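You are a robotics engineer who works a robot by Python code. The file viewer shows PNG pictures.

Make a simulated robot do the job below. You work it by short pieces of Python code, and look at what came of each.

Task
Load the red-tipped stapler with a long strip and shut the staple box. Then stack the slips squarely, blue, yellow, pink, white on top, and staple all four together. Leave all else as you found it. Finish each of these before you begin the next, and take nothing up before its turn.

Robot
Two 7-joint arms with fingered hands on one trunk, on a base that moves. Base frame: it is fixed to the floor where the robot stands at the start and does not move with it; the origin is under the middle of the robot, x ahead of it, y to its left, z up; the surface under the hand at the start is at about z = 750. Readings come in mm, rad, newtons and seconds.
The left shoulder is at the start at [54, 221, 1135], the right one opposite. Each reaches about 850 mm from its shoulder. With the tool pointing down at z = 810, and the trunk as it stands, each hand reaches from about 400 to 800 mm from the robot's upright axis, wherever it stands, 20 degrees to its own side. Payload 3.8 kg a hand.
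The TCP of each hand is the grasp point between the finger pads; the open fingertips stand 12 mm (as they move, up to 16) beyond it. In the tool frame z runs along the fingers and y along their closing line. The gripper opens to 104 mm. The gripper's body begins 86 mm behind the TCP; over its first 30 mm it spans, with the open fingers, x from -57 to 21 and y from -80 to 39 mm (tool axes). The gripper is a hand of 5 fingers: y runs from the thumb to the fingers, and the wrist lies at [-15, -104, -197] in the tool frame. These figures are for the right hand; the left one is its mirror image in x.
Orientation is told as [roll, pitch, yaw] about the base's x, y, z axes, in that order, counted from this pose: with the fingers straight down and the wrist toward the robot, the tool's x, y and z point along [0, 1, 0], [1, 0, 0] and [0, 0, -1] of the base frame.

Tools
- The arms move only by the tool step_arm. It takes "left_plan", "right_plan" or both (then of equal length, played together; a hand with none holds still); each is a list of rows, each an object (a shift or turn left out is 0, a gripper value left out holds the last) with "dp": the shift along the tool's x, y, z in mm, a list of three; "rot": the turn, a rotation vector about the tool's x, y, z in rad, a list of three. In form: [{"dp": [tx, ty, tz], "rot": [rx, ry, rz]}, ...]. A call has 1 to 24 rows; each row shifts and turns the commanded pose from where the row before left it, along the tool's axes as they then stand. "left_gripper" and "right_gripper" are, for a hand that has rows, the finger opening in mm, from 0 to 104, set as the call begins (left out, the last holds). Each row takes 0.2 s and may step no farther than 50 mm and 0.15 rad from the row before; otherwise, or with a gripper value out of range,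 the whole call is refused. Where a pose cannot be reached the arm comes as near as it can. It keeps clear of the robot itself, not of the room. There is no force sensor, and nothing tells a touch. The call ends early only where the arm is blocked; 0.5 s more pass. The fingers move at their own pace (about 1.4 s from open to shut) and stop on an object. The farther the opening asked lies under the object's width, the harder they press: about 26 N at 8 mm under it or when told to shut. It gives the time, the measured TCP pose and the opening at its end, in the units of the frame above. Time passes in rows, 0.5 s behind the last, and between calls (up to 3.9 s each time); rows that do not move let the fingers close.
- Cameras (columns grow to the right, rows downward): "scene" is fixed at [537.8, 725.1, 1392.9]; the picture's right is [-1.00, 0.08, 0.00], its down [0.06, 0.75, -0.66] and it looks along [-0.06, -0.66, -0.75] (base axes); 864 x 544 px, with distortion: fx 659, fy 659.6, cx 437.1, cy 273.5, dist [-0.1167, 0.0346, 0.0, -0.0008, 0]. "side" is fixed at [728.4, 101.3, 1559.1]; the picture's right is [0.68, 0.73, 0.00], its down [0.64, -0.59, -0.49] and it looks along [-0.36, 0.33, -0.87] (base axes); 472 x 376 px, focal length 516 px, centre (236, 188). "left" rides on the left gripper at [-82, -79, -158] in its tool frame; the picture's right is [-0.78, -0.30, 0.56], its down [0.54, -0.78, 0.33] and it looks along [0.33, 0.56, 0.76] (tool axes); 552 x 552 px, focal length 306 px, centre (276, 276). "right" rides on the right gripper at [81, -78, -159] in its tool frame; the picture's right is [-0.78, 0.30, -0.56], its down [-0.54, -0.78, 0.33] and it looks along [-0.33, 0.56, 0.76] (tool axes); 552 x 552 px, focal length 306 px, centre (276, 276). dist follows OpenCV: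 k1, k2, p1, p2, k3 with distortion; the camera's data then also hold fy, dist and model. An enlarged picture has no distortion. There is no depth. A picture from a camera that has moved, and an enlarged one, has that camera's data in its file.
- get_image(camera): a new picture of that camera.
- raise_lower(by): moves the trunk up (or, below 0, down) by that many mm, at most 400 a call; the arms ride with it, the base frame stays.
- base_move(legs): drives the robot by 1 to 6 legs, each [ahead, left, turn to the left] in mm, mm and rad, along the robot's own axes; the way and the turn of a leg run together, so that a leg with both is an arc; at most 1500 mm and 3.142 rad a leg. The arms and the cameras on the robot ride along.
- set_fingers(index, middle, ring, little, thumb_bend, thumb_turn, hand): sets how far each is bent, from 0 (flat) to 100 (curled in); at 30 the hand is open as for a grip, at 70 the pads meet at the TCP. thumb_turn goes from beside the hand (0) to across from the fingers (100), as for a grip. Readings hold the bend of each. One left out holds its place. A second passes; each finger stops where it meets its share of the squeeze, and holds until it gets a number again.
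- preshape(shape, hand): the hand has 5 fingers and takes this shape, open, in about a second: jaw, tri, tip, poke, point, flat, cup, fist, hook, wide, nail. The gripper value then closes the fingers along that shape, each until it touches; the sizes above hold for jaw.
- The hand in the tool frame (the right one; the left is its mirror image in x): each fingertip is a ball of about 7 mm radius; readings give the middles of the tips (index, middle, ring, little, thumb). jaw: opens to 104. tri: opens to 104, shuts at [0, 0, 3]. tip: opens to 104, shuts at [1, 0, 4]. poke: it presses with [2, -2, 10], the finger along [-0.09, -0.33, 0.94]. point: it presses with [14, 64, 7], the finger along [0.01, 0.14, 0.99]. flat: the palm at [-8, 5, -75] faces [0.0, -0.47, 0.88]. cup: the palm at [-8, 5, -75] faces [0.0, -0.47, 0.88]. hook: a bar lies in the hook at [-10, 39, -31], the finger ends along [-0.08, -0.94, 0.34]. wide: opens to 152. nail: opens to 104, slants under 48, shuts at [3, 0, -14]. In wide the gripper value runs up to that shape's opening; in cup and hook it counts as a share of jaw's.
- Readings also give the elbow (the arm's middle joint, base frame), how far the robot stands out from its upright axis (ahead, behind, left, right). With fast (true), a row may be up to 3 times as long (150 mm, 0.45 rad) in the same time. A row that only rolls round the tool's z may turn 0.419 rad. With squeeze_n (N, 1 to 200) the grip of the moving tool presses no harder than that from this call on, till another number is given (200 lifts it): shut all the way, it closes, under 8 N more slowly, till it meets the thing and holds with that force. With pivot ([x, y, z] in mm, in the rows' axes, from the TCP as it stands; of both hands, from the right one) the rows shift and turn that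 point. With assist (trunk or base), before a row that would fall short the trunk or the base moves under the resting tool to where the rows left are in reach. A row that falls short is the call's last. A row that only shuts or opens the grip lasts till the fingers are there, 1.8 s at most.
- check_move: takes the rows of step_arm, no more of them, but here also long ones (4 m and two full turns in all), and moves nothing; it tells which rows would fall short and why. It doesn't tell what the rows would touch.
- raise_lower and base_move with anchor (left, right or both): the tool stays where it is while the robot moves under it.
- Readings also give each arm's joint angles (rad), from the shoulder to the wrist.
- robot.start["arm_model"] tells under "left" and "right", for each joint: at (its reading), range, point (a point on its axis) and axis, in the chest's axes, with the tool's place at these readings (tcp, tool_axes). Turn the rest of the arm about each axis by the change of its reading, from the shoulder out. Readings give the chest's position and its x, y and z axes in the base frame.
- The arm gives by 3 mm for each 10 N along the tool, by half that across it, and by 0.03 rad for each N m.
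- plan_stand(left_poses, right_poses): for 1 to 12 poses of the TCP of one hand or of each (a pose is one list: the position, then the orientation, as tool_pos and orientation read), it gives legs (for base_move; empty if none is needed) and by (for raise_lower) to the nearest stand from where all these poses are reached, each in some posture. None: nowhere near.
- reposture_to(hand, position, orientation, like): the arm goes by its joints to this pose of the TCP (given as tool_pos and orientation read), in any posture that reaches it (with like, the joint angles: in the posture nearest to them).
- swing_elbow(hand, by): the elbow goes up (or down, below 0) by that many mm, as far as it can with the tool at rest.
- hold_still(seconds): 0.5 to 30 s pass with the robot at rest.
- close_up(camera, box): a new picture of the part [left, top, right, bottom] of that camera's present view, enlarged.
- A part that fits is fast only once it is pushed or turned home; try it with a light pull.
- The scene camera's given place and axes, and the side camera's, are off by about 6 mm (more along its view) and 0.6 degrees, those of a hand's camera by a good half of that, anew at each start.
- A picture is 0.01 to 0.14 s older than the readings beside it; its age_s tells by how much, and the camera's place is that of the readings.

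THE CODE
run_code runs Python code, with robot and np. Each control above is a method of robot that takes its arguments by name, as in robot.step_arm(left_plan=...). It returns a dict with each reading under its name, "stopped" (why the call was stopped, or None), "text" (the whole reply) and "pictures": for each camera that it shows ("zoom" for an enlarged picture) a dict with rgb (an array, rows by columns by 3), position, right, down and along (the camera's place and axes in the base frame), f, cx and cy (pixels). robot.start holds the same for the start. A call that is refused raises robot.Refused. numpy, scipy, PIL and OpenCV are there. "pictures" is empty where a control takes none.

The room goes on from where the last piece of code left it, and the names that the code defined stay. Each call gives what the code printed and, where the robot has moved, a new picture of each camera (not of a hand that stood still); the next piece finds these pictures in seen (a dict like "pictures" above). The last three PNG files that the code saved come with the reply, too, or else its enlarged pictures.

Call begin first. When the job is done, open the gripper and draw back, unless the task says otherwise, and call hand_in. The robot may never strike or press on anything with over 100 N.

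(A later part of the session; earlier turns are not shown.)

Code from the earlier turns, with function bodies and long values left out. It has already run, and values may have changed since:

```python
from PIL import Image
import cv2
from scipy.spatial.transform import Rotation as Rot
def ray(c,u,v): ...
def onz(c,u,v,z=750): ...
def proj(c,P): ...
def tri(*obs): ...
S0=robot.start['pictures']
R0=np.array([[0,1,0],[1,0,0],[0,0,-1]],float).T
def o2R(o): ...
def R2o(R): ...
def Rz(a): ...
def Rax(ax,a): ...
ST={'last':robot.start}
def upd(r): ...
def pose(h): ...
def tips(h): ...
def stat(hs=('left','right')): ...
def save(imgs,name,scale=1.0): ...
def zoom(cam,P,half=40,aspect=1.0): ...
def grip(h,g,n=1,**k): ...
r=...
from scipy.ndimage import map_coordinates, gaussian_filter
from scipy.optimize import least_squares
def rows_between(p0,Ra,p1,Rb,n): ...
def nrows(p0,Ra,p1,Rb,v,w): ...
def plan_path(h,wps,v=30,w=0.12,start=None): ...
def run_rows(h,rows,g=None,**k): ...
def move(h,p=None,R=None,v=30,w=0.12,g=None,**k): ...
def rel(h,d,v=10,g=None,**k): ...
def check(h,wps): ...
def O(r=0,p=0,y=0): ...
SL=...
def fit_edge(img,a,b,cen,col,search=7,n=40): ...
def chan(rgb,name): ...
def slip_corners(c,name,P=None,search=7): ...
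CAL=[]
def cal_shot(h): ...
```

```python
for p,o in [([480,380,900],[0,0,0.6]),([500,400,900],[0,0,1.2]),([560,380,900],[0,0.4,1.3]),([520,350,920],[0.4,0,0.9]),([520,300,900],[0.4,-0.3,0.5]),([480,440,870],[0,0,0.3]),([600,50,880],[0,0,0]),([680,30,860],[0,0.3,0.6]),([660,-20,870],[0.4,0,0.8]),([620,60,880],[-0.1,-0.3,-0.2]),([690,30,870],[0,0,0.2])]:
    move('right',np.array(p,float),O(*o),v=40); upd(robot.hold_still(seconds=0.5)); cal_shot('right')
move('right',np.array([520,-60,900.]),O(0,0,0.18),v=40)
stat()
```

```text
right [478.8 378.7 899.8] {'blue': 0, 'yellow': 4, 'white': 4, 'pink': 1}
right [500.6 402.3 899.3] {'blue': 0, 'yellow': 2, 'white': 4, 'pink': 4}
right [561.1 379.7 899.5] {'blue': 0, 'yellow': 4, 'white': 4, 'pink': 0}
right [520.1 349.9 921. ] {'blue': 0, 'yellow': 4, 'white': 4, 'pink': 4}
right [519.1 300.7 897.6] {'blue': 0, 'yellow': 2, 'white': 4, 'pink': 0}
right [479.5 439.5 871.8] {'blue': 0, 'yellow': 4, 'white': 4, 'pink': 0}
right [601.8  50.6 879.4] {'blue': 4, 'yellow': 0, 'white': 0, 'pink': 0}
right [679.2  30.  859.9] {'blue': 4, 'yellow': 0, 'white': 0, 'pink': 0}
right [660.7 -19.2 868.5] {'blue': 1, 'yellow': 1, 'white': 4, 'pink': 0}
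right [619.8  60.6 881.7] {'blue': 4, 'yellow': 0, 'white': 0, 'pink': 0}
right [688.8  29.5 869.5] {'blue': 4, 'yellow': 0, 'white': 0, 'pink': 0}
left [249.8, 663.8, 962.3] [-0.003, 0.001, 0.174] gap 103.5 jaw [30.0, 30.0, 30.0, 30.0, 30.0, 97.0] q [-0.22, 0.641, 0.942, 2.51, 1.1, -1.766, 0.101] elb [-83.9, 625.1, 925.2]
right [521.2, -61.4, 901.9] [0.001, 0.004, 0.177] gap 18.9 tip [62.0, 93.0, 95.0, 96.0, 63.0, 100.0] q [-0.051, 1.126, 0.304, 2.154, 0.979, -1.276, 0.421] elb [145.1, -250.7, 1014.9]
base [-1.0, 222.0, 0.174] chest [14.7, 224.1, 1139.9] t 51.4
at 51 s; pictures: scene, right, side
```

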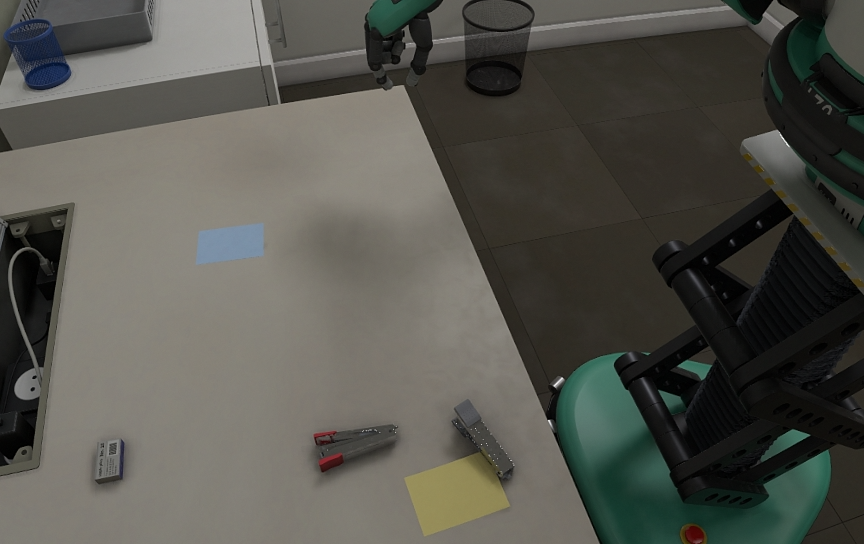

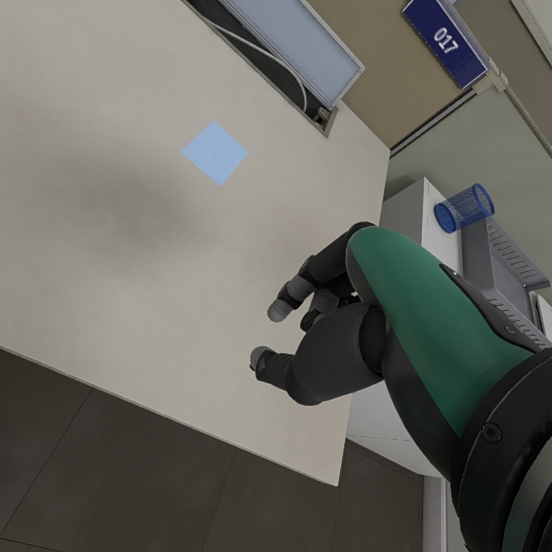

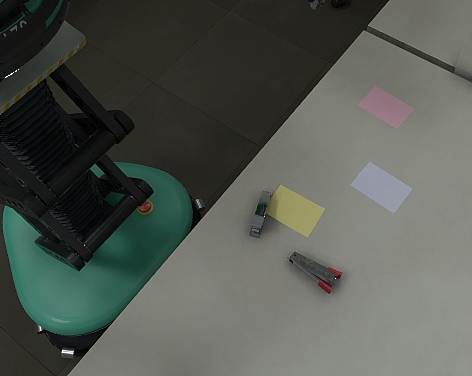

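```python
FIX=[]
for cam,names in [('scene',['blue','yellow']),('side',['yellow','white','pink'])]:
    for n in names:
        P=np.r_[np.mean(SL[n],0),750]
        z=zoom(cam,P,62,None); o=slip_corners(z,n,search=25)
        FIX.append(dict(cam=cam,c=z,obs={n:o})); print(cam,n,len(o),z['f'])
upd(robot.preshape(shape='tip',hand='left'));grip('left',20)
for p,o in [([400,600,920],[0,0,0.1]),([450,560,880],[0,0,-0.5]),([500,520,900],[0,0,-1.1]),([520,540,900],[0,0.4,-1.0]),([480,600,900],[-0.4,0,-0.6]),([480,650,900],[-0.4,-0.3,-0.3]),([480,700,870],[0,0,0.3]),([560,260,900],[0,0,-0.6]),([650,200,880],[0,0,-0.9])]:
    t=check('left',[(p,O(*o))])
    if not t.startswith('every'): print(p,t[:300]); continue
    move('left',np.array(p,float),O(*o),v=40); upd(robot.hold_still(seconds=0.5)); cal_shot('left')
stat()
```

```text
scene blue 4 3812.8
scene yellow 4 2840.6
side yellow 4 2735.4
side white 4 2814.7
side pink 4 3082.8
left [399.4 601.3 919.1] {'blue': 0, 'yellow': 2, 'white': 2, 'pink': 0}
left [451.4 560.9 880.7] {'blue': 0, 'yellow': 0, 'white': 0, 'pink': 0}
left [500.2 518.4 899.3] {'blue': 4, 'yellow': 0, 'white': 0, 'pink': 0}
left [518.2 541.4 900.7] {'blue': 0, 'yellow': 0, 'white': 0, 'pink': 0}
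left [480.1 599.2 898.8] {'blue': 4, 'yellow': 2, 'white': 0, 'pink': 0}
left [479.8 650.5 901.4] {'blue': 4, 'yellow': 0, 'white': 0, 'pink': 0}
left [479.7 700.1 868.3] {'blue': 0, 'yellow': 0, 'white': 0, 'pink': 0}
left [560.5 261.4 899.5] {'blue': 2, 'yellow': 0, 'white': 0, 'pink': 0}
move off by 3.2 0.003
left [650.9 197.2 880.9] {'blue': 0, 'yellow': 0, 'white': 0, 'pink': 0}
left [650.9, 197.2, 880.9] [0.001, -0.005, -0.902] gap 20.2 tip [62.0, 93.0, 95.0, 96.0, 62.0, 100.0] q [1.391, -0.182, -0.904, 0.649, 1.07, -1.103, -0.468] elb [300.5, 422.0, 1056.1]
right [521.0, -60.6, 901.6] [0.001, 0.004, 0.178] gap 18.9 tip [62.0, 93.0, 95.0, 96.0, 63.0, 100.0] q [-0.051, 1.127, 0.305, 2.155, 0.981, -1.278, 0.421] elb [141.8, -250.6, 1013.2]
base [-1.0, 222.0, 0.174] chest [15.2, 222.6, 1140.4] t 74.3
at 74 s; pictures: scene, left, side, 092_zoom.png, 094_zoom.png, 096_zoom.png
```

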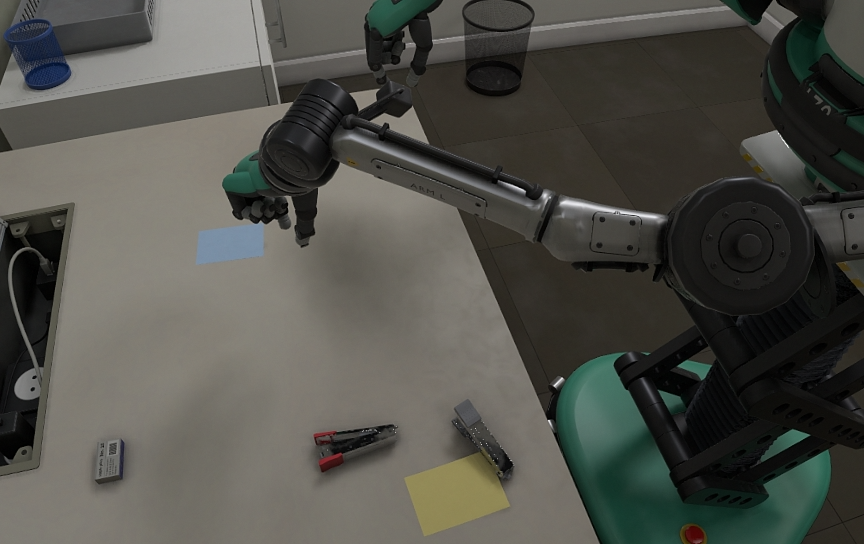

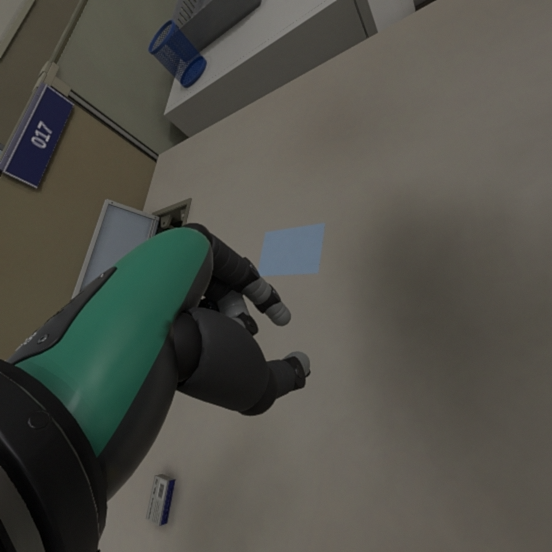

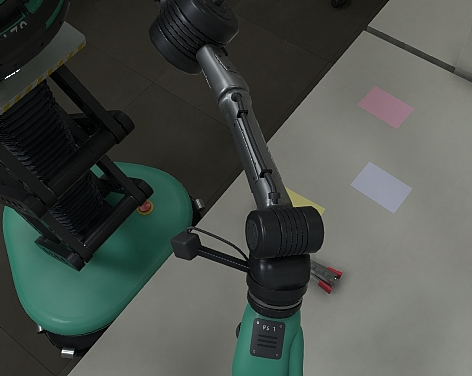

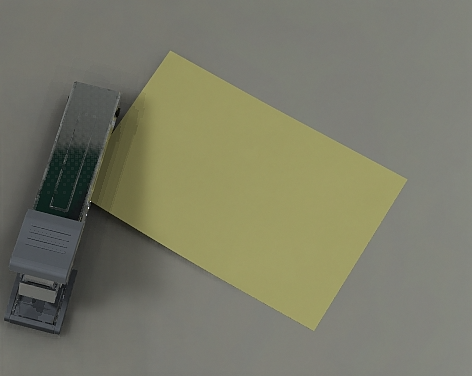

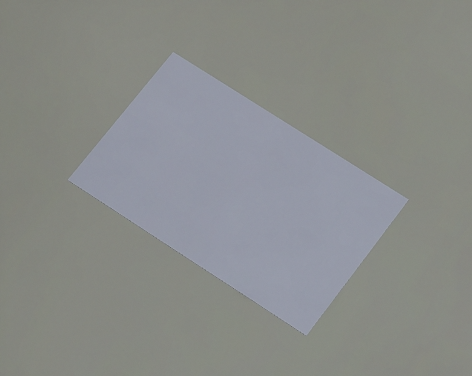

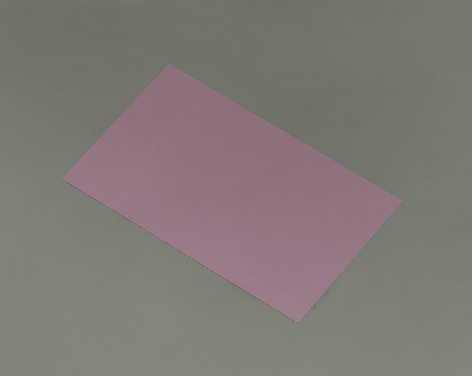

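```python
for s in CAL:
    s['obs']={n:slip_corners(s['c'],n,search=12) for n in SL}
def camM(c): return np.c_[c['right'],c['down'],c['along']]
def apply_cam(c,x):
    M=camM(c);U,_,Vt=np.linalg.svd(M);M=U@Vt
    d=dict(c);d['position']=np.array(c['position'])+M@x[:3];M2=M@Rot.from_rotvec(x[3:6]).as_matrix()
    d['right'],d['down'],d['along']=M2.T;return d
NAMES=list(SL);CAMS=['left','right','scene','side']
def unpack(x):
    cams={k:x[6*i:6*i+6] for i,k in enumerate(CAMS)};z=x[24];P={n:np.c_[x[25+8*i:33+8*i].reshape(4,2),[z]*4] for i,n in enumerate(NAMES)}
    return cams,P,x[57:].reshape(-1,6)
def res(x,detail=False):
    cams,P,ps=unpack(x);out=[];det=[]
    for s,e in zip(CAL,ps):
        c=apply_cam(s['c'],cams[s['h']]+e)
        rr=[(proj(c,P[n][i])-uv) for n,o in s['obs'].items() for i,uv in o.items()]
        out+= [r/0.25 for r in rr];det.append((s['h'],len(rr),np.abs(rr).max() if rr else 0,e*[1,1,1,1e3,1e3,1e3]))
        out.append(e/np.array([.7,.7,.7,.002,.002,.002]))
    for s in FIX:
        c=apply_cam(s['c'],cams[s['cam']])
        rr=[(proj(c,P[n][i])-uv) for n,o in s['obs'].items() for i,uv in o.items()]
        out+=[r/0.5 for r in rr];det.append((s['cam'],len(rr),np.abs(rr).max(),0))
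    for k in CAMS: out.append(cams[k]/np.array([6,6,6,.012,.012,.012]))
    return det if detail else np.concatenate(out)
x0=np.r_[np.zeros(24),750,np.concatenate([np.ravel(SL[n]) for n in NAMES]),np.zeros(6*len(CAL))]
sol=least_squares(res,x0,loss='soft_l1',x_scale='jac',max_nfev=40)
cams,PS,ps=unpack(sol.x)
for k in CAMS: print(k,cams[k]*[1,1,1,1e3,1e3,1e3])
for n in NAMES: print(n,PS[n].round(1).tolist(),[round(np.linalg.norm(PS[n][i]-PS[n][i-1]),1) for i in range(4)])
for d in res(sol.x,True): print(d)
```

```text
left [-4.09 -1.37  0.13  7.82 -0.62  5.01]
right [-1.01 -1.46 -4.6   0.04  1.64 -1.68]
scene [ 6.36  1.79 -0.92 -0.75 -4.13 -1.46]
side [-2.01 -2.77  0.54  0.98  0.35  0.56]
blue [[814.1, 53.4, 750.1], [723.1, 44.5, 750.1], [717.0, 109.5, 750.1], [807.8, 118.2, 750.1]] [np.float64(65.2), np.float64(91.4), np.float64(65.3), np.float64(91.2)]
yellow [[543.4, 437.8, 750.1], [527.0, 500.6, 750.1], [438.8, 477.6, 750.1], [455.9, 413.4, 750.1]] [np.float64(90.8), np.float64(64.9), np.float64(91.2), np.float64(66.4)]
white [[516.0, 634.0, 750.1], [606.6, 646.2, 750.1], [615.3, 581.4, 750.1], [524.5, 569.2, 750.1]] [np.float64(65.4), np.float64(91.4), np.float64(65.4), np.float64(91.6)]
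pink [[406.4, 783.6, 750.1], [497.0, 794.4, 750.1], [504.5, 729.5, 750.1], [413.9, 718.9, 750.1]] [np.float64(65.1), np.float64(91.2), np.float64(65.4), np.float64(91.3)]
('right', 2, np.float64(0.1006919575626739), array([ 0.02, -0.5 ,  0.33,  0.44,  0.86,  1.04]))
('left', 10, np.float64(0.774574582933667), array([ 0.19,  0.43, -0.34,  0.2 ,  0.52,  0.9 ]))
('right', 9, np.float64(2.118220253165248), array([ 0.3 ,  0.14, -0.17,  0.65,  0.25,  0.04]))
('right', 10, np.float64(0.2107637011821737), array([ 0.84,  0.25, -0.19,  0.31,  0.92, -0.41]))
('right', 8, np.float64(1.1833799678899197), array([ 0.73, -0.79,  0.81,  1.62,  1.3 , -0.95]))
('right', 12, np.float64(1.7567860553094192), array([-0.1 ,  0.04,  0.12,  0.94, -0.73, -0.06]))
('right', 6, np.float64(0.2337789978211049), array([-0.18, -0.36,  0.38,  0.04,  0.75,  0.22]))
('right', 8, np.float64(0.1335017808326029), array([-0.39, -0.09, -0.44, -0.42, -0.71,  0.33]))
('right', 4, np.float64(0.08282013945213862), array([-0.07,  0.16,  0.03, -0.65, -0.17,  0.23]))
('right', 4, np.float64(0.1939043916931098), array([-0.07, -0.13, -0.12, -0.11, -0.05,  1.26]))
('right', 6, np.float64(0.16789208347877604), array([-0.16,  0.35, -0.26, -0.69, -0.94, -1.48]))
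('right', 4, np.float64(0.11305445795090918), array([ 0.12,  0.14,  0.03, -0.65,  0.31, -0.12]))
('right', 4, np.float64(0.11905765524070944), array([-0.94,  0.56, -0.34, -1.31, -2.25, -0.23]))
('left', 8, np.float64(0.21180093303047443), array([-0.09,  0.47, -0.4 , -1.19,  0.26,  0.04]))
('left', 6, np.float64(0.48660887396539465), array([ 0.41,  0.03, -0.13,  1.89,  1.41, -0.29]))
('left', 12, np.float64(0.7325785409085768), array([-0.18, -0.39,  0.43, -1.05,  0.34,  1.04]))
('left', 7, np.float64(1.3727866782708134), array([-0.25,  0.08,  0.28, -0.71, -0.94, -0.74]))
('left', 9, np.float64(0.5606733997234414), array([ 0.47, -0.13, -1.08, -0.94,  1.06,  1.2 ]))
('left', 10, np.float64(1.4916397119560543), array([-0.02,  0.44,  0.21,  0.74, -0.82,  0.61]))
('left', 4, np.float64(0.18050882435295534), array([ 0.45, -0.56,  0.04,  0.84,  0.7 , -1.47]))
('left', 4, np.float64(0.2182090291068448), array([-0.41, -0.27,  0.18,  0.65, -1.37, -0.5 ]))
('left', 4, np.float64(0.21817369380687524), array([-0.67, -0.1 ,  0.38, -0.01, -1.35, -0.65]))
('scene', 4, np.float64(0.8776973563092554), 0)
('scene', 4, np.float64(4.229865535302906), 0)
('side', 4, np.float64(5.667929370615894), 0)
('side', 4, np.float64(0.6731957053112723), 0)
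('side', 4, np.float64(0.49251857857518644), 0)
at 74 s; pictures: none, as the robot has not moved
```

```python
def unpack(x):
    cams={k:x[6*i:6*i+6] for i,k in enumerate(CAMS)};z=x[24];P={n:np.c_[x[25+8*i:33+8*i].reshape(4,2),[z]*4] for i,n in enumerate(NAMES)}
    P['yellow'][:,2]+=x[-4:]
    return cams,P,x[57:-4].reshape(-1,6)
sol=least_squares(res,np.r_[sol.x,0,0,0,1],loss='soft_l1',x_scale='jac',max_nfev=40)
cams,PS,ps=unpack(sol.x)
for k in CAMS: print(k,cams[k]*[1,1,1,1e3,1e3,1e3])
for n in NAMES: print(n,PS[n].round(1).tolist(),[float(round(np.linalg.norm(PS[n][i]-PS[n][i-1]),1)) for i in range(4)])
print([round(float(d[2]),2) for d in res(sol.x,True)])
COR=dict(cams)
def fixc(c,cam): d=apply_cam(c,COR[cam]); d['cam']=cam; return d
def shot(cam): return fixc(robot.get_image(camera=cam)['pictures'][cam],cam)
def zoom(cam,P,half=40,aspect=None):
    c=shot(cam)
    u,v=proj(c,P); hp=half*c['f']/((np.array(P)-c['position'])@c['along'])
    H,W=c['rgb'].shape[:2]
    hx=hp*W/H if aspect is None else hp*aspect
    box=[max(0,u-hx),max(0,v-hp),min(W,u+hx),min(H,v+hp)]
    return fixc(robot.close_up(camera=cam,box=[int(round(x)) for x in box])['pictures']['zoom'],cam)
move('left',np.array([480,560,900.]),O(0,0,-0.6),v=40)
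z1=zoom('scene',[590,400,760],35); z2=zoom('side',[590,400,760],45); z3=zoom('left',[590,400,760],55)
```

```text
left [-4.43 -1.91  0.33  6.23  1.21  3.89]
right [-0.73 -1.44 -4.36 -0.16  0.21 -1.81]
scene [ 4.16  0.62 -2.3  -1.23 -1.23 -4.27]
side [ 1.94 -1.22  0.93  3.43 -4.01  2.72]
blue [[813.9, 53.6, 750.1], [723.1, 44.6, 750.1], [716.9, 109.5, 750.1], [807.6, 118.4, 750.1]] [65.1, 91.3, 65.2, 91.1]
yellow [[543.2, 437.7, 749.5], [526.7, 500.5, 749.9], [438.4, 477.5, 751.1], [455.1, 414.3, 753.5]] [91.2, 64.9, 91.3, 65.4]
white [[515.5, 633.8, 750.1], [606.0, 645.8, 750.1], [614.7, 581.2, 750.1], [524.1, 569.0, 750.1]] [65.3, 91.3, 65.2, 91.5]
pink [[406.0, 783.4, 750.1], [496.5, 793.9, 750.1], [504.0, 729.1, 750.1], [413.4, 718.8, 750.1]] [65.0, 91.1, 65.2, 91.2]
[0.11, 0.22, 1.05, 0.23, 0.47, 0.29, 0.2, 0.16, 0.07, 0.12, 0.17, 0.14, 0.07, 0.19, 0.21, 0.63, 0.77, 0.56, 0.92, 0.15, 0.16, 0.16, 0.48, 2.36, 0.73, 0.86, 0.33]
at 77 s; pictures: scene, left, side, 138_zoom.png, 140_zoom.png, 142_zoom.png
```

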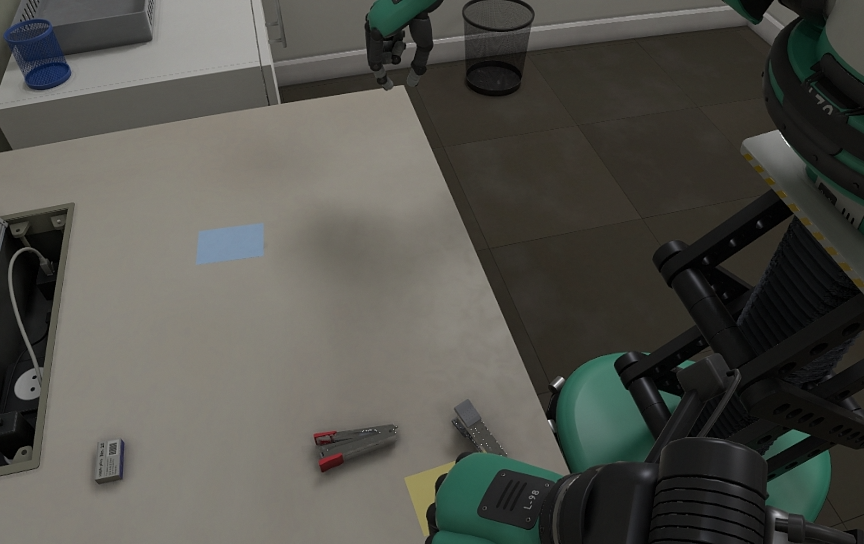

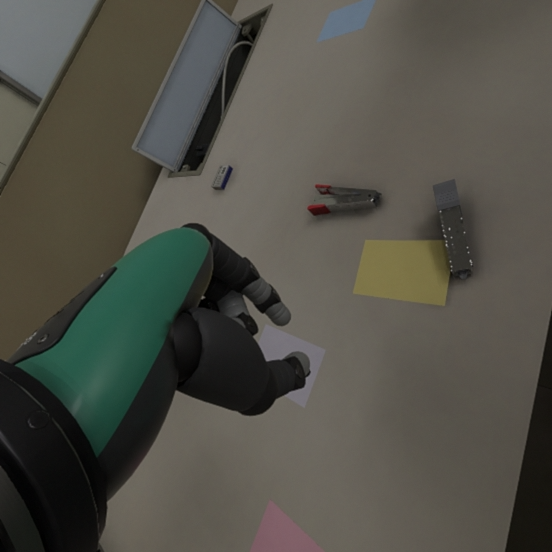

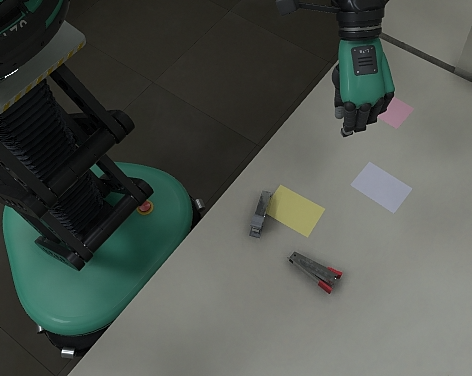

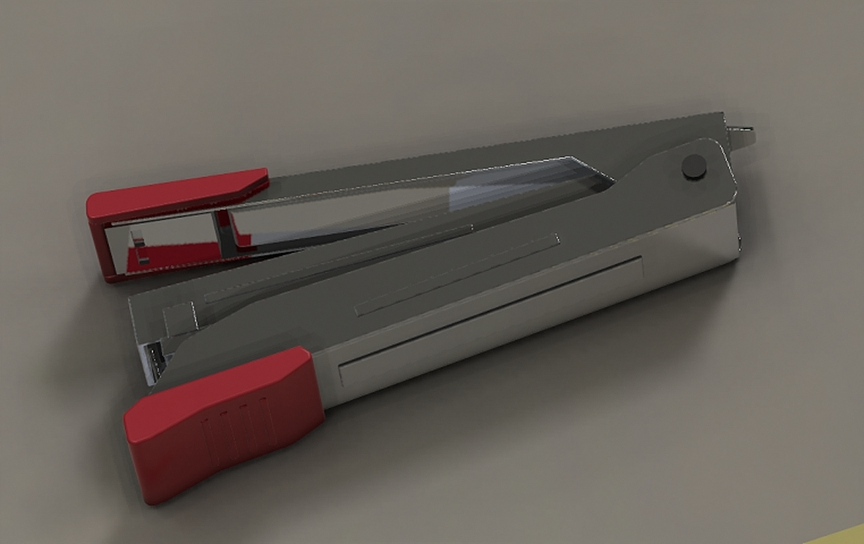

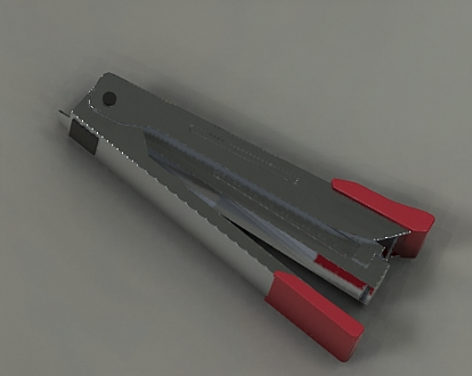

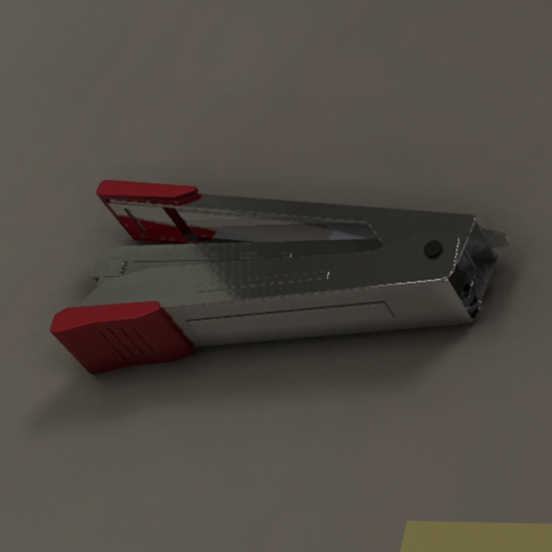

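```python
print('pin',tri((z1,694,166),(z2,109,99),(z3,433,248)))
print('basecap rear corner',tri((z1,267,169),(z2,277,271),(z3,198,187)))
print('topcap rear',tri((z1,305,348),(z2,335,179),(z3,157,302)))
print('base rear bottom',tri((z1,722,113),(z2,76,115),(z3,474,216)))
def ortho(c,org,ex,ey,rx,ry,s=8,grid=10,gain=1.0):
    # picture right = ex, picture up = ey
    org,ex,ey=map(lambda a:np.array(a,float),(org,ex,ey))
    xs=np.arange(rx[0],rx[1],1/s);ys=np.arange(ry[1],ry[0],-1/s)
    X,Y=np.meshgrid(xs,ys);Q=org+X[...,None]*ex+Y[...,None]*ey-c['position']
    z=Q@c['along'];x=Q@c['right']/z;y=Q@c['down']/z
    if c.get('dist') is not None:
        k1,k2,p1,p2,k3=c['dist']; r=x*x+y*y; sc_=1+k1*r+k2*r*r
        x,y=x*sc_+2*p1*x*y+p2*(r+2*x*x), y*sc_+p1*(r+2*y*y)+2*p2*x*y
    u=c['cx']+c['f']*x-0.5;v=c['cy']+c.get('fy',c['f'])*y-0.5
    im=cv2.remap(np.ascontiguousarray(c['rgb']),u.astype(np.float32),v.astype(np.float32),cv2.INTER_CUBIC)
    im=np.clip(im.astype(float)*gain,0,255).astype(np.uint8)
    if grid:
        ov=im.copy()
        for gx in np.arange(np.ceil(rx[0]/grid)*grid,rx[1],grid):
            px=int(round((gx-rx[0])*s));cv2.line(ov,(px,0),(px,im.shape[0]),(0,255,255),1)
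        for gy in np.arange(np.ceil(ry[0]/grid)*grid,ry[1],grid):
            py=int(round((ry[1]-gy)*s));cv2.line(ov,(0,py),(im.shape[1],py),(0,255,255),1)
        im=cv2.addWeighted(ov,0.25,im,0.75,0)
        for gx in np.arange(np.ceil(rx[0]/grid)*grid,rx[1],grid):
            cv2.putText(im,'%d'%gx,(int((gx-rx[0])*s)+2,12),0,0.4,(255,255,0),1)
        for gy in np.arange(np.ceil(ry[0]/grid)*grid,ry[1],grid):
            cv2.putText(im,'%d'%gy,(2,int((ry[1]-gy)*s)-2),0,0.4,(255,255,0),1)
    return im
EX,EY,EZ=np.eye(3)
save([ortho(z1,[0,0,767],EX,EY,(535,645),(370,435),gain=1.5)],'o1.png')
save([ortho(z2,[0,0,767],EX,EY,(535,645),(370,435),gain=1.5)],'o2.png')
```

```text
pin (array([555.2 , 391.77, 768.24]), array([0.2 , 0.38, 0.51]))
basecap rear corner (array([611.66, 388.57, 769.2 ]), array([0.32, 0.2 , 0.26]))
topcap rear (array([605.97, 415.09, 770.31]), array([0.21, 0.06, 0.2 ]))
base rear bottom (array([551.71, 383.41, 766.57]), array([0.69, 0.42, 0.34]))
at 77 s; pictures: o1.png, o2.png
```

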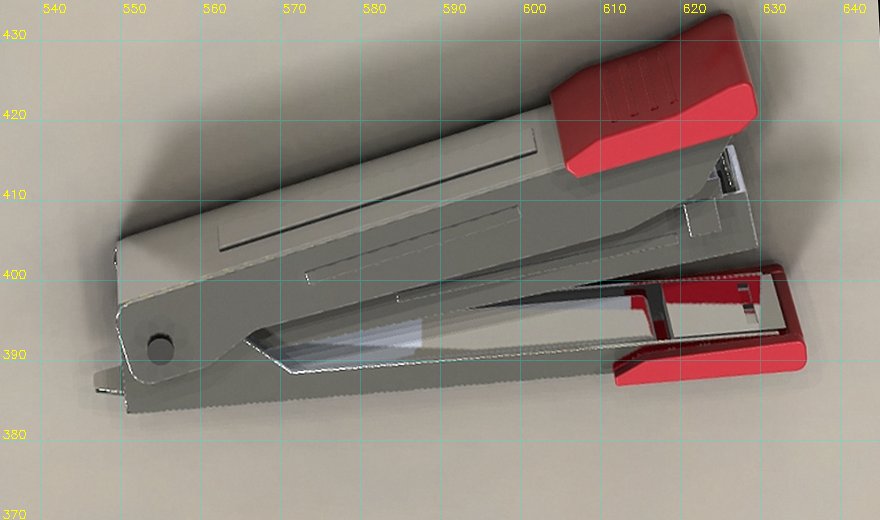

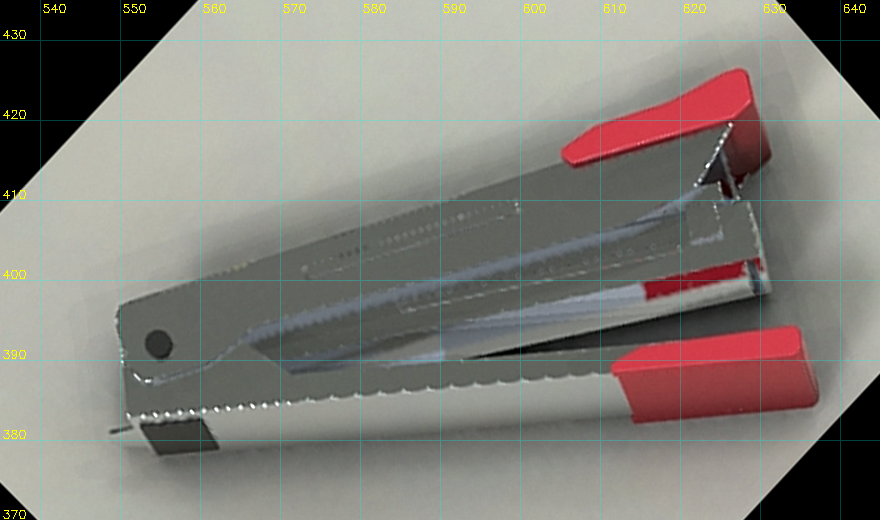

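```python
SC=fixc(seen['scene'],'scene');SD=fixc(seen['side'],'side')
print('knee',tri((SC,668,255),(SD,62,190)),tri((SC,712,330),(SD,122,122)))
print('edge',[onz(SC,*p) for p in [(405,86),(487,277),(568,470)]],[onz(SD,*p) for p in [(366,30),(70,372)]])
zb=zoom('scene',[855,398,757],35);zl=zoom('left',[855,398,757],50)
save([ortho(zb,[0,0,764],EX,EY,(820,890),(360,440),gain=1.3),ortho(zl,[0,0,764],EX,EY,(820,890),(360,440),gain=1.6)],'o1.png')
ze=fixc(robot.close_up(camera='scene',box=[440,200,600,300])['pictures']['zoom'],'scene')
save([ze['rgb']],'o2.png')
```

```text
knee (array([192.06, 179.4 , 779.34]), array([4.33, 4.33])) (array([192.27, 329.11, 826.1 ]), array([5.99, 5.99]))
edge [array([ 507.39, -285.77,  750.  ]), array([422.38, 170.39, 750.  ]), array([372.15, 443.38, 750.  ])] [array([291.13, 891.15, 750.  ]), array([451.09,  16.15, 750.  ])]
at 77 s; pictures: o1.png, o2.png
```

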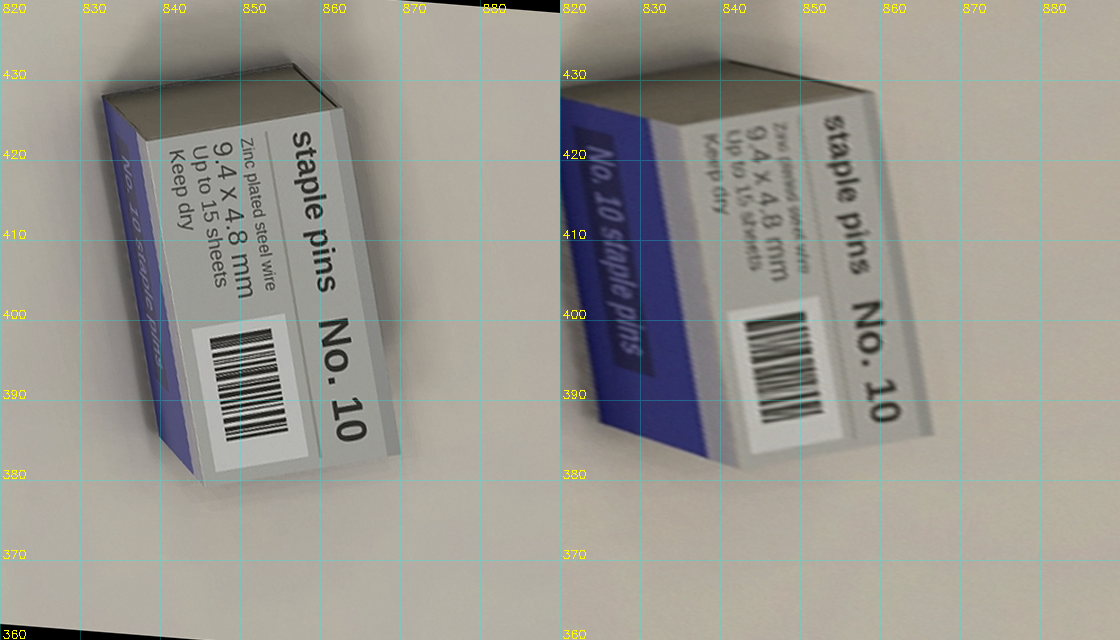

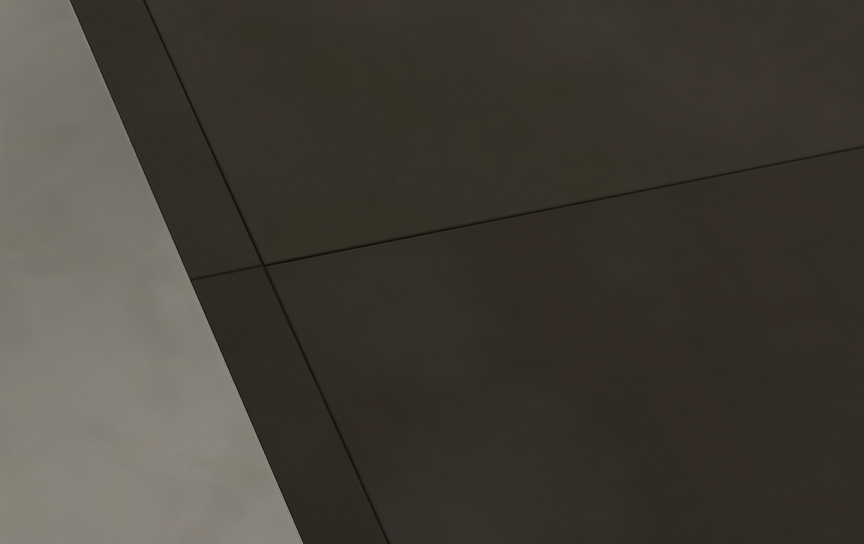

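```python
TH=0.1817;eA=np.array([np.cos(TH),np.sin(TH),0]);eL=np.array([-np.sin(TH),np.cos(TH),0])
E0=np.array([422.4,170.4,750]);E0=E0+eL*((np.array([-1,222,750])-E0)@eL)
def T(a,l,z=0): return E0+a*eA+l*eL+z*EZ
def tf(P): P=np.array(P,float)-E0; return np.stack([P@eA,P@eL,P@EZ],-1)
def OT(r=0,p=0,y=0): return Rz(TH)@o2R([r,p,y])
def inv_ortho(c,org,ex,ey,x,y): return proj(c,np.array(org)+x*np.array(ex)+y*np.array(ey))
BC=[]
for p1,p2 in [((838.5,422.4),(835.2,424.4)),((862.8,426.6),(859.3,428.7)),((870.1,383.2),(866.7,385.7)),((845.6,379.3),(842.4,381.5))]:
    P,e=tri((zb,*proj(zb,[*p1,764])),(zl,*proj(zl,[*p2,764])));BC.append(P);print(P,e,tf(P))
BC=np.array(BC);BOX0=BC.mean(0);print(BOX0,tf(BOX0),E0)
print('base front',[tf(onz(SD,192,215,z)) for z in (50,150,250)],[tf(onz(SC,558,420,z)) for z in (50,150,250)])
print('cabinet',tf(onz(fixc(S0['left'],'left'),469,303,0)),tf(onz(fixc(S0['left'],'left'),552,255,0)))
print(check('left',[(BOX0-eA*80,OT(0,0,0))]));print(check('right',[(BOX0-eA*80,OT(0,0,0))]))
```

```text
[839.16 422.55 761.97] [1.02 1.02] [455.46  45.43  11.97]
[863.49 426.83 761.99] [1.08 1.08] [480.17  45.24  11.99]
[870.78 383.46 762.11] [1.14 1.14] [479.5    1.27  12.11]
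[846.32 379.34 762.01] [0.99 0.99] [454.7    1.63  12.01]
[854.94 403.04 762.02] [467.46  23.39  12.02] [399.4  295.56 750.  ]
base front [array([-285.45,  269.64, -700.  ]), array([-247.37,  235.33, -600.  ]), array([-209.29,  201.01, -500.  ])] [array([-252.82, -242.76, -700.  ]), array([-218.37, -194.91, -600.  ]), array([-183.92, -147.05, -500.  ])]
cabinet [ 127.15 -118.38 -750.  ] [  92.29 -374.96 -750.  ]
left hand would fall short: row 1 (row 1: the arm is stretched; short by 66.0 mm and 0.14 rad; the last pose is in reach with the trunk moved by -200.0 mm; with assist the robot looks for a place from which the rows are in reach)
left fingertips at the last pose, as now bent (base frame): [[791.0, 390.0, 759.0], [771.0, 395.0, 810.0], [764.0, 411.0, 818.0], [761.0, 422.0, 824.0], [757.0, 384.0, 760.0]]
right hand would fall short: row 1 (row 1: the arm is stretched; short by 87.0 mm and 0.0 rad; the last pose is in reach with the trunk moved by -150.0 mm; with assist the robot looks for a place from which the rows are in reach)
right fingertips at the last pose, as now bent (base frame): [[792.0, 391.0, 756.0], [773.0, 379.0, 807.0], [773.0, 362.0, 816.0], [774.0, 350.0, 822.0], [758.0, 385.0, 757.0]]
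at 77 s; pictures: scene, side
```

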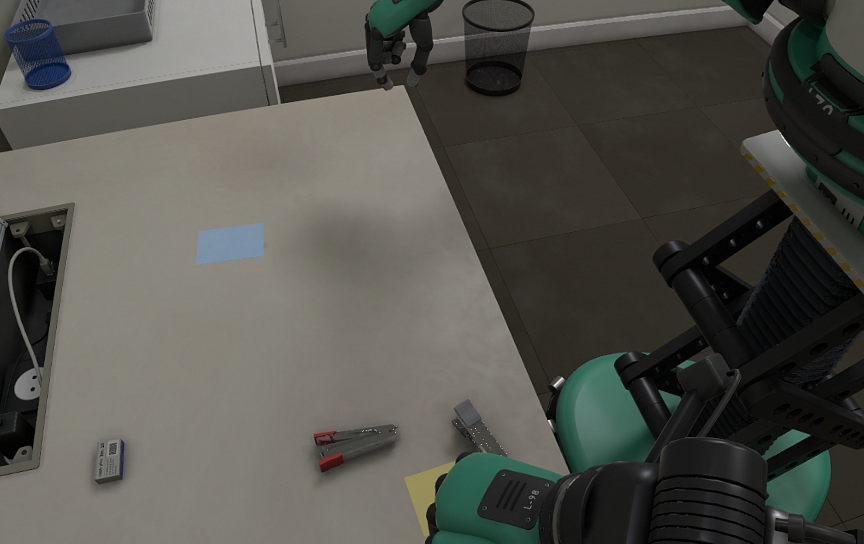

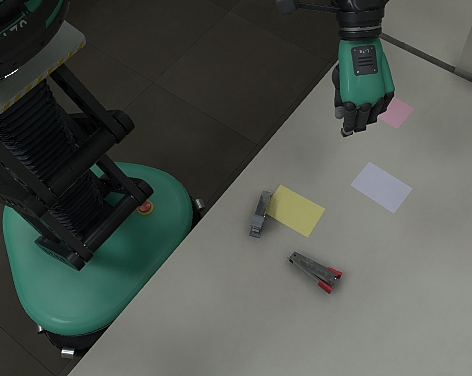

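```python
move('left',T(110,330,230),OT(0,0,-0.4),v=40)
move('right',T(80,-300,230),OT(0,0,0.3),v=40)
upd(robot.base_move(legs=[[100,0,0.005]]))
upd(robot.raise_lower(by=-60))
stat();print(ST['last']['chest axes'],tf([*ST['last']['robot x, y, heading'][:2],750]))
for h,s in (('left',-1),('right',1)):
  for o in [(0,0,0),(s*0.4,0,0),(0,-0.1,0)]:
    print(h,o,check(h,[(BOX0,OT(*o))])[:220])
```

```text
left [543.2, 660.2, 922.3] [0.002, -0.006, -0.215] gap 20.2 tip [62.0, 93.0, 95.0, 96.0, 62.0, 100.0] q [0.661, 1.325, -0.154, 1.995, 1.426, -1.267, 0.075] elb [138.5, 757.9, 1010.1]
right [631.5, 36.0, 920.2] [-0.002, -0.001, 0.488] gap 18.9 tip [62.0, 93.0, 95.0, 96.0, 63.0, 100.0] q [0.531, 1.272, -0.012, 2.18, 1.285, -1.354, 0.316] elb [319.2, -230.6, 993.4]
base [98.3, 236.3, 0.182] chest [135.7, 247.8, 1076.1] t 82.4
[[0.9551, 0.1789, -0.2362], [-0.1841, 0.9829, -0.0001], [0.2321, 0.0435, 0.9717]] [-306.86   -3.88    0.  ]
left (0, 0, 0) left hand would fall short: row 1 (row 1: the arm is stretched; short by 8.0 mm and 0.0 rad; the last pose is in reach with the trunk moved by -100.0 mm; with assist the robot looks for a place from which the rows are in
left (-0.4, 0, 0) every row is in reach
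left fingertips at the last pose, as now bent (base frame): [[870.0, 403.0, 755.0], [847.0, 427.0, 799.0], [839.0, 444.0, 799.0], [836.0, 457.0, 801.0], [836.0, 397.0, 756.0]]
left (0, -0.1, 0) every row is in reach
left fingertips at the last pose, as now bent (base frame): [[870.0, 405.0, 756.0], [845.0, 408.0, 805.0], [837.0, 424.0, 812.0], [834.0, 435.0, 819.0], [837.0, 399.0, 754.0]]
right (0, 0, 0) right hand would fall short: row 1 (row 1: the arm is stretched; short by 23.0 mm and 0.017 rad; the last pose is in reach with the trunk moved by -150.0 mm; with assist the robot looks for a place from which the rows ar
right (0.4, 0, 0) every row is in reach
right fingertips at the last pose, as now bent (base frame): [[872.0, 407.0, 757.0], [857.0, 376.0, 800.0], [857.0, 357.0, 803.0], [859.0, 344.0, 803.0], [838.0, 401.0, 758.0]]
right (0, -0.1, 0) right hand would fall short: row 1 (row 1: the arm is stretched; short by 6.0 mm and 0.0 rad; the last pose is in reach with the trunk moved by -100.0 mm; with assist the robot looks for a place from which the rows are i
at 82 s; pictures: scene, right, left, side
```

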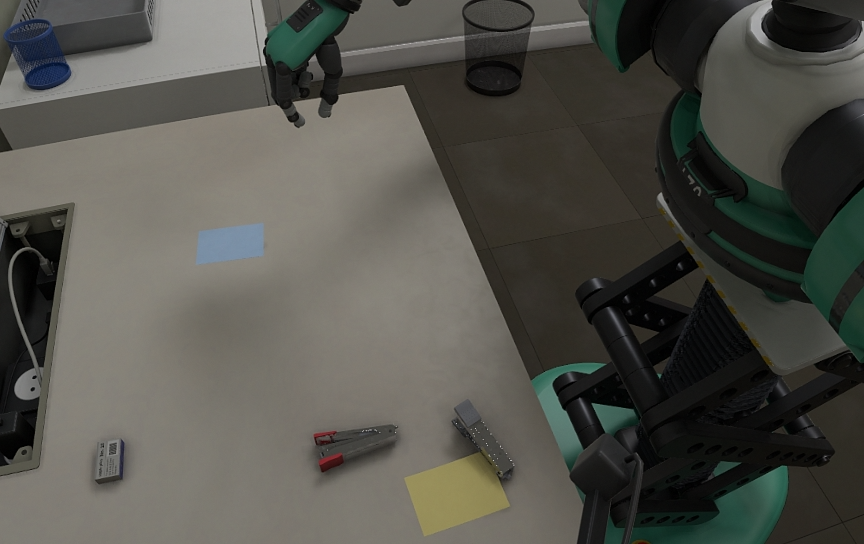

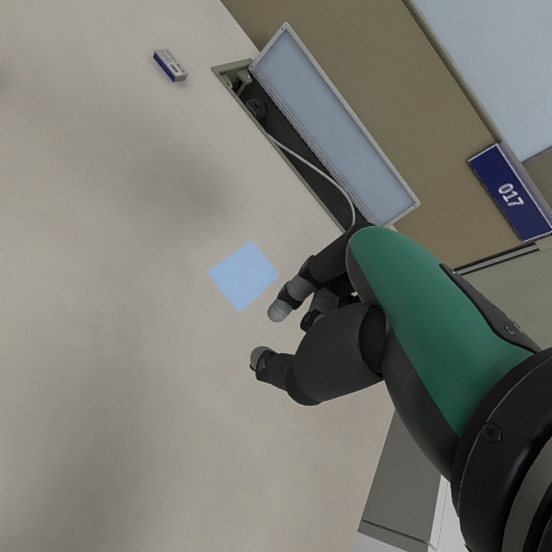

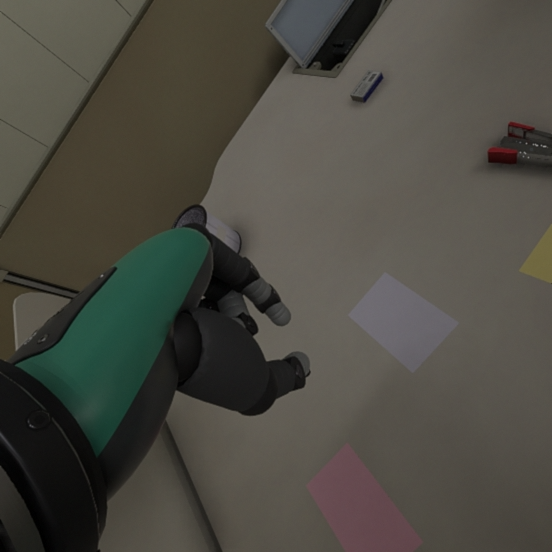

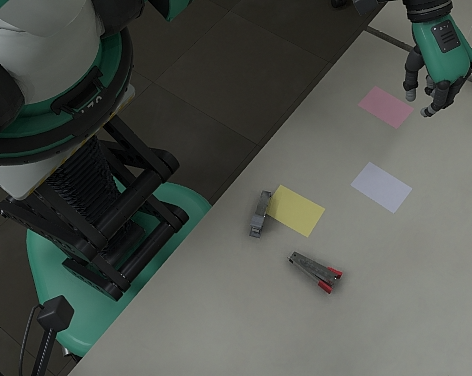

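```python
BALL=np.array([0,0,3.4])
def at(P,R,off=BALL): return np.array(P,float)-R@off
Rb=OT(0.45,0,-0.015)
Pb=np.r_[BOX0[:2],750+8.3]
print(check('right',[(at(Pb+[0,0,60],Rb),Rb),(at(Pb,Rb),Rb)]))
move('right',at(Pb+[0,0,70],Rb),Rb,v=35,g=48)
move('right',at(Pb+[0,0,22],Rb),Rb,v=15)
stat('right');print(tf(tips('right')))
z1=zoom('scene',BOX0+[0,0,10],45);z2=zoom('right',BOX0,40)
save([z1['rgb'],z2['rgb']],'o1.png')
```

```text
every row is in reach
right fingertips at the last pose, as now bent (base frame): [[873.0, 406.0, 756.0], [857.0, 372.0, 798.0], [857.0, 354.0, 800.0], [858.0, 340.0, 800.0], [838.0, 400.0, 757.0]]
move off by 3.9 0.004
move off by 3.1 0.005
right [852.1, 402.0, 783.4] [0.451, -0.002, 0.162] gap 47.0 tip [51.0, 93.0, 95.0, 96.0, 52.0, 100.0] q [1.445, -0.056, -0.822, 0.475, 0.84, -0.789, 0.527] elb [482.7, 122.1, 985.1]
base [98.3, 236.3, 0.182] chest [136.2, 245.4, 1076.8] t 87.6
[[495.51  23.74  29.28]
 [459.63  -5.89  71.19]
 [456.28 -23.65  73.33]
 [455.11 -37.59  72.79]
 [431.62  25.33  30.54]]
at 88 s; pictures: scene, right, side, o1.png
```

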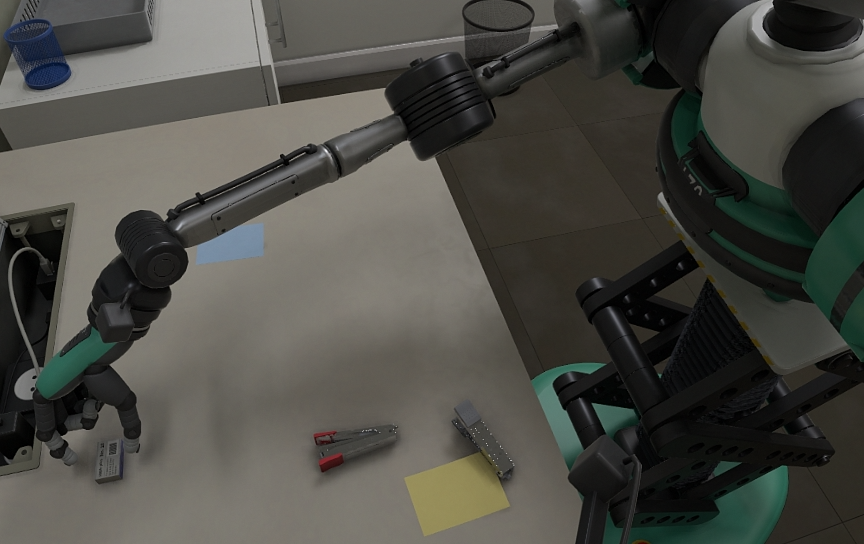

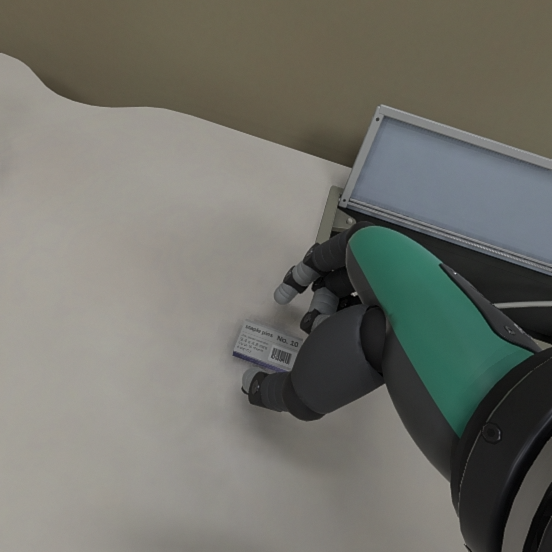

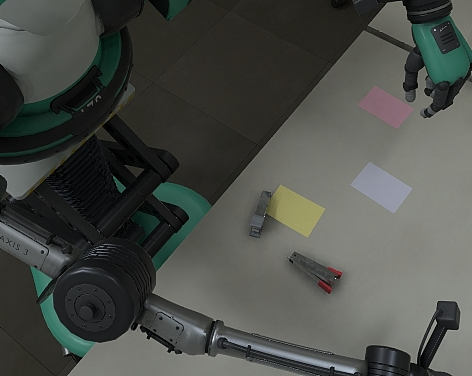

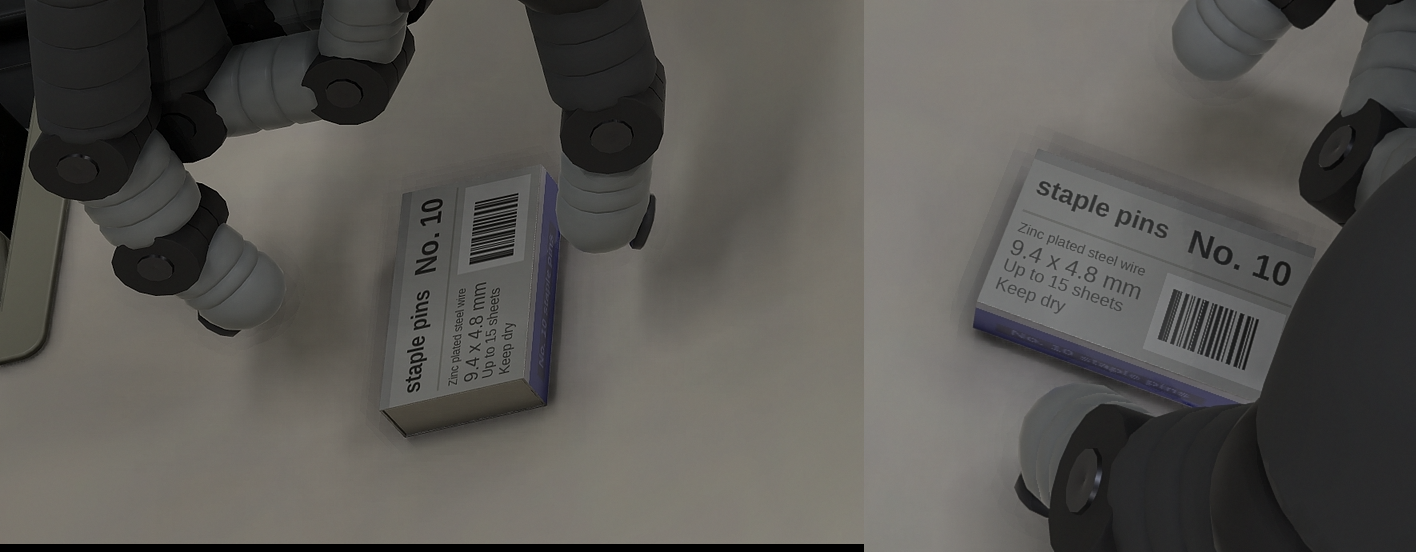

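```python
tgt=at(Pb+[0,0,22],Rb)
print('err',tf(pose('right')[0])-tf(tgt))
upd(robot.hold_still(seconds=1));print('hold',tf(pose('right')[0])-tf(tgt))
for i in range(3):
    move('right',tgt,Rb);print(tf(pose('right')[0])-tf(tgt),R2o(pose('right')[1])-R2o(Rb))
    upd(robot.hold_still(seconds=0.5));print(' hold',tf(pose('right')[0])-tf(tgt))
print(tf(onz(z2,1037-864,149,762)),tf(onz(z2,975-864,305,762)))
```

```text
err [-2.96  0.96  0.04]
hold [-2.92  1.16  0.24]
move off by 3.7 0.005
[3.03 2.   0.74] [ 0. -0.  0.]
 hold [3.11 1.88 0.74]
[-1.07 -2.03 -1.06] [-0.01  0.   -0.01]
 hold [-1.07 -2.03 -0.96]
[-0.49  1.12  0.84] [ 0.01  0.01 -0.  ]
 hold [-0.35  0.79  0.64]
[480.87  43.96  12.  ] [455.28  44.17  12.  ]
at 92 s; pictures: scene, side
```

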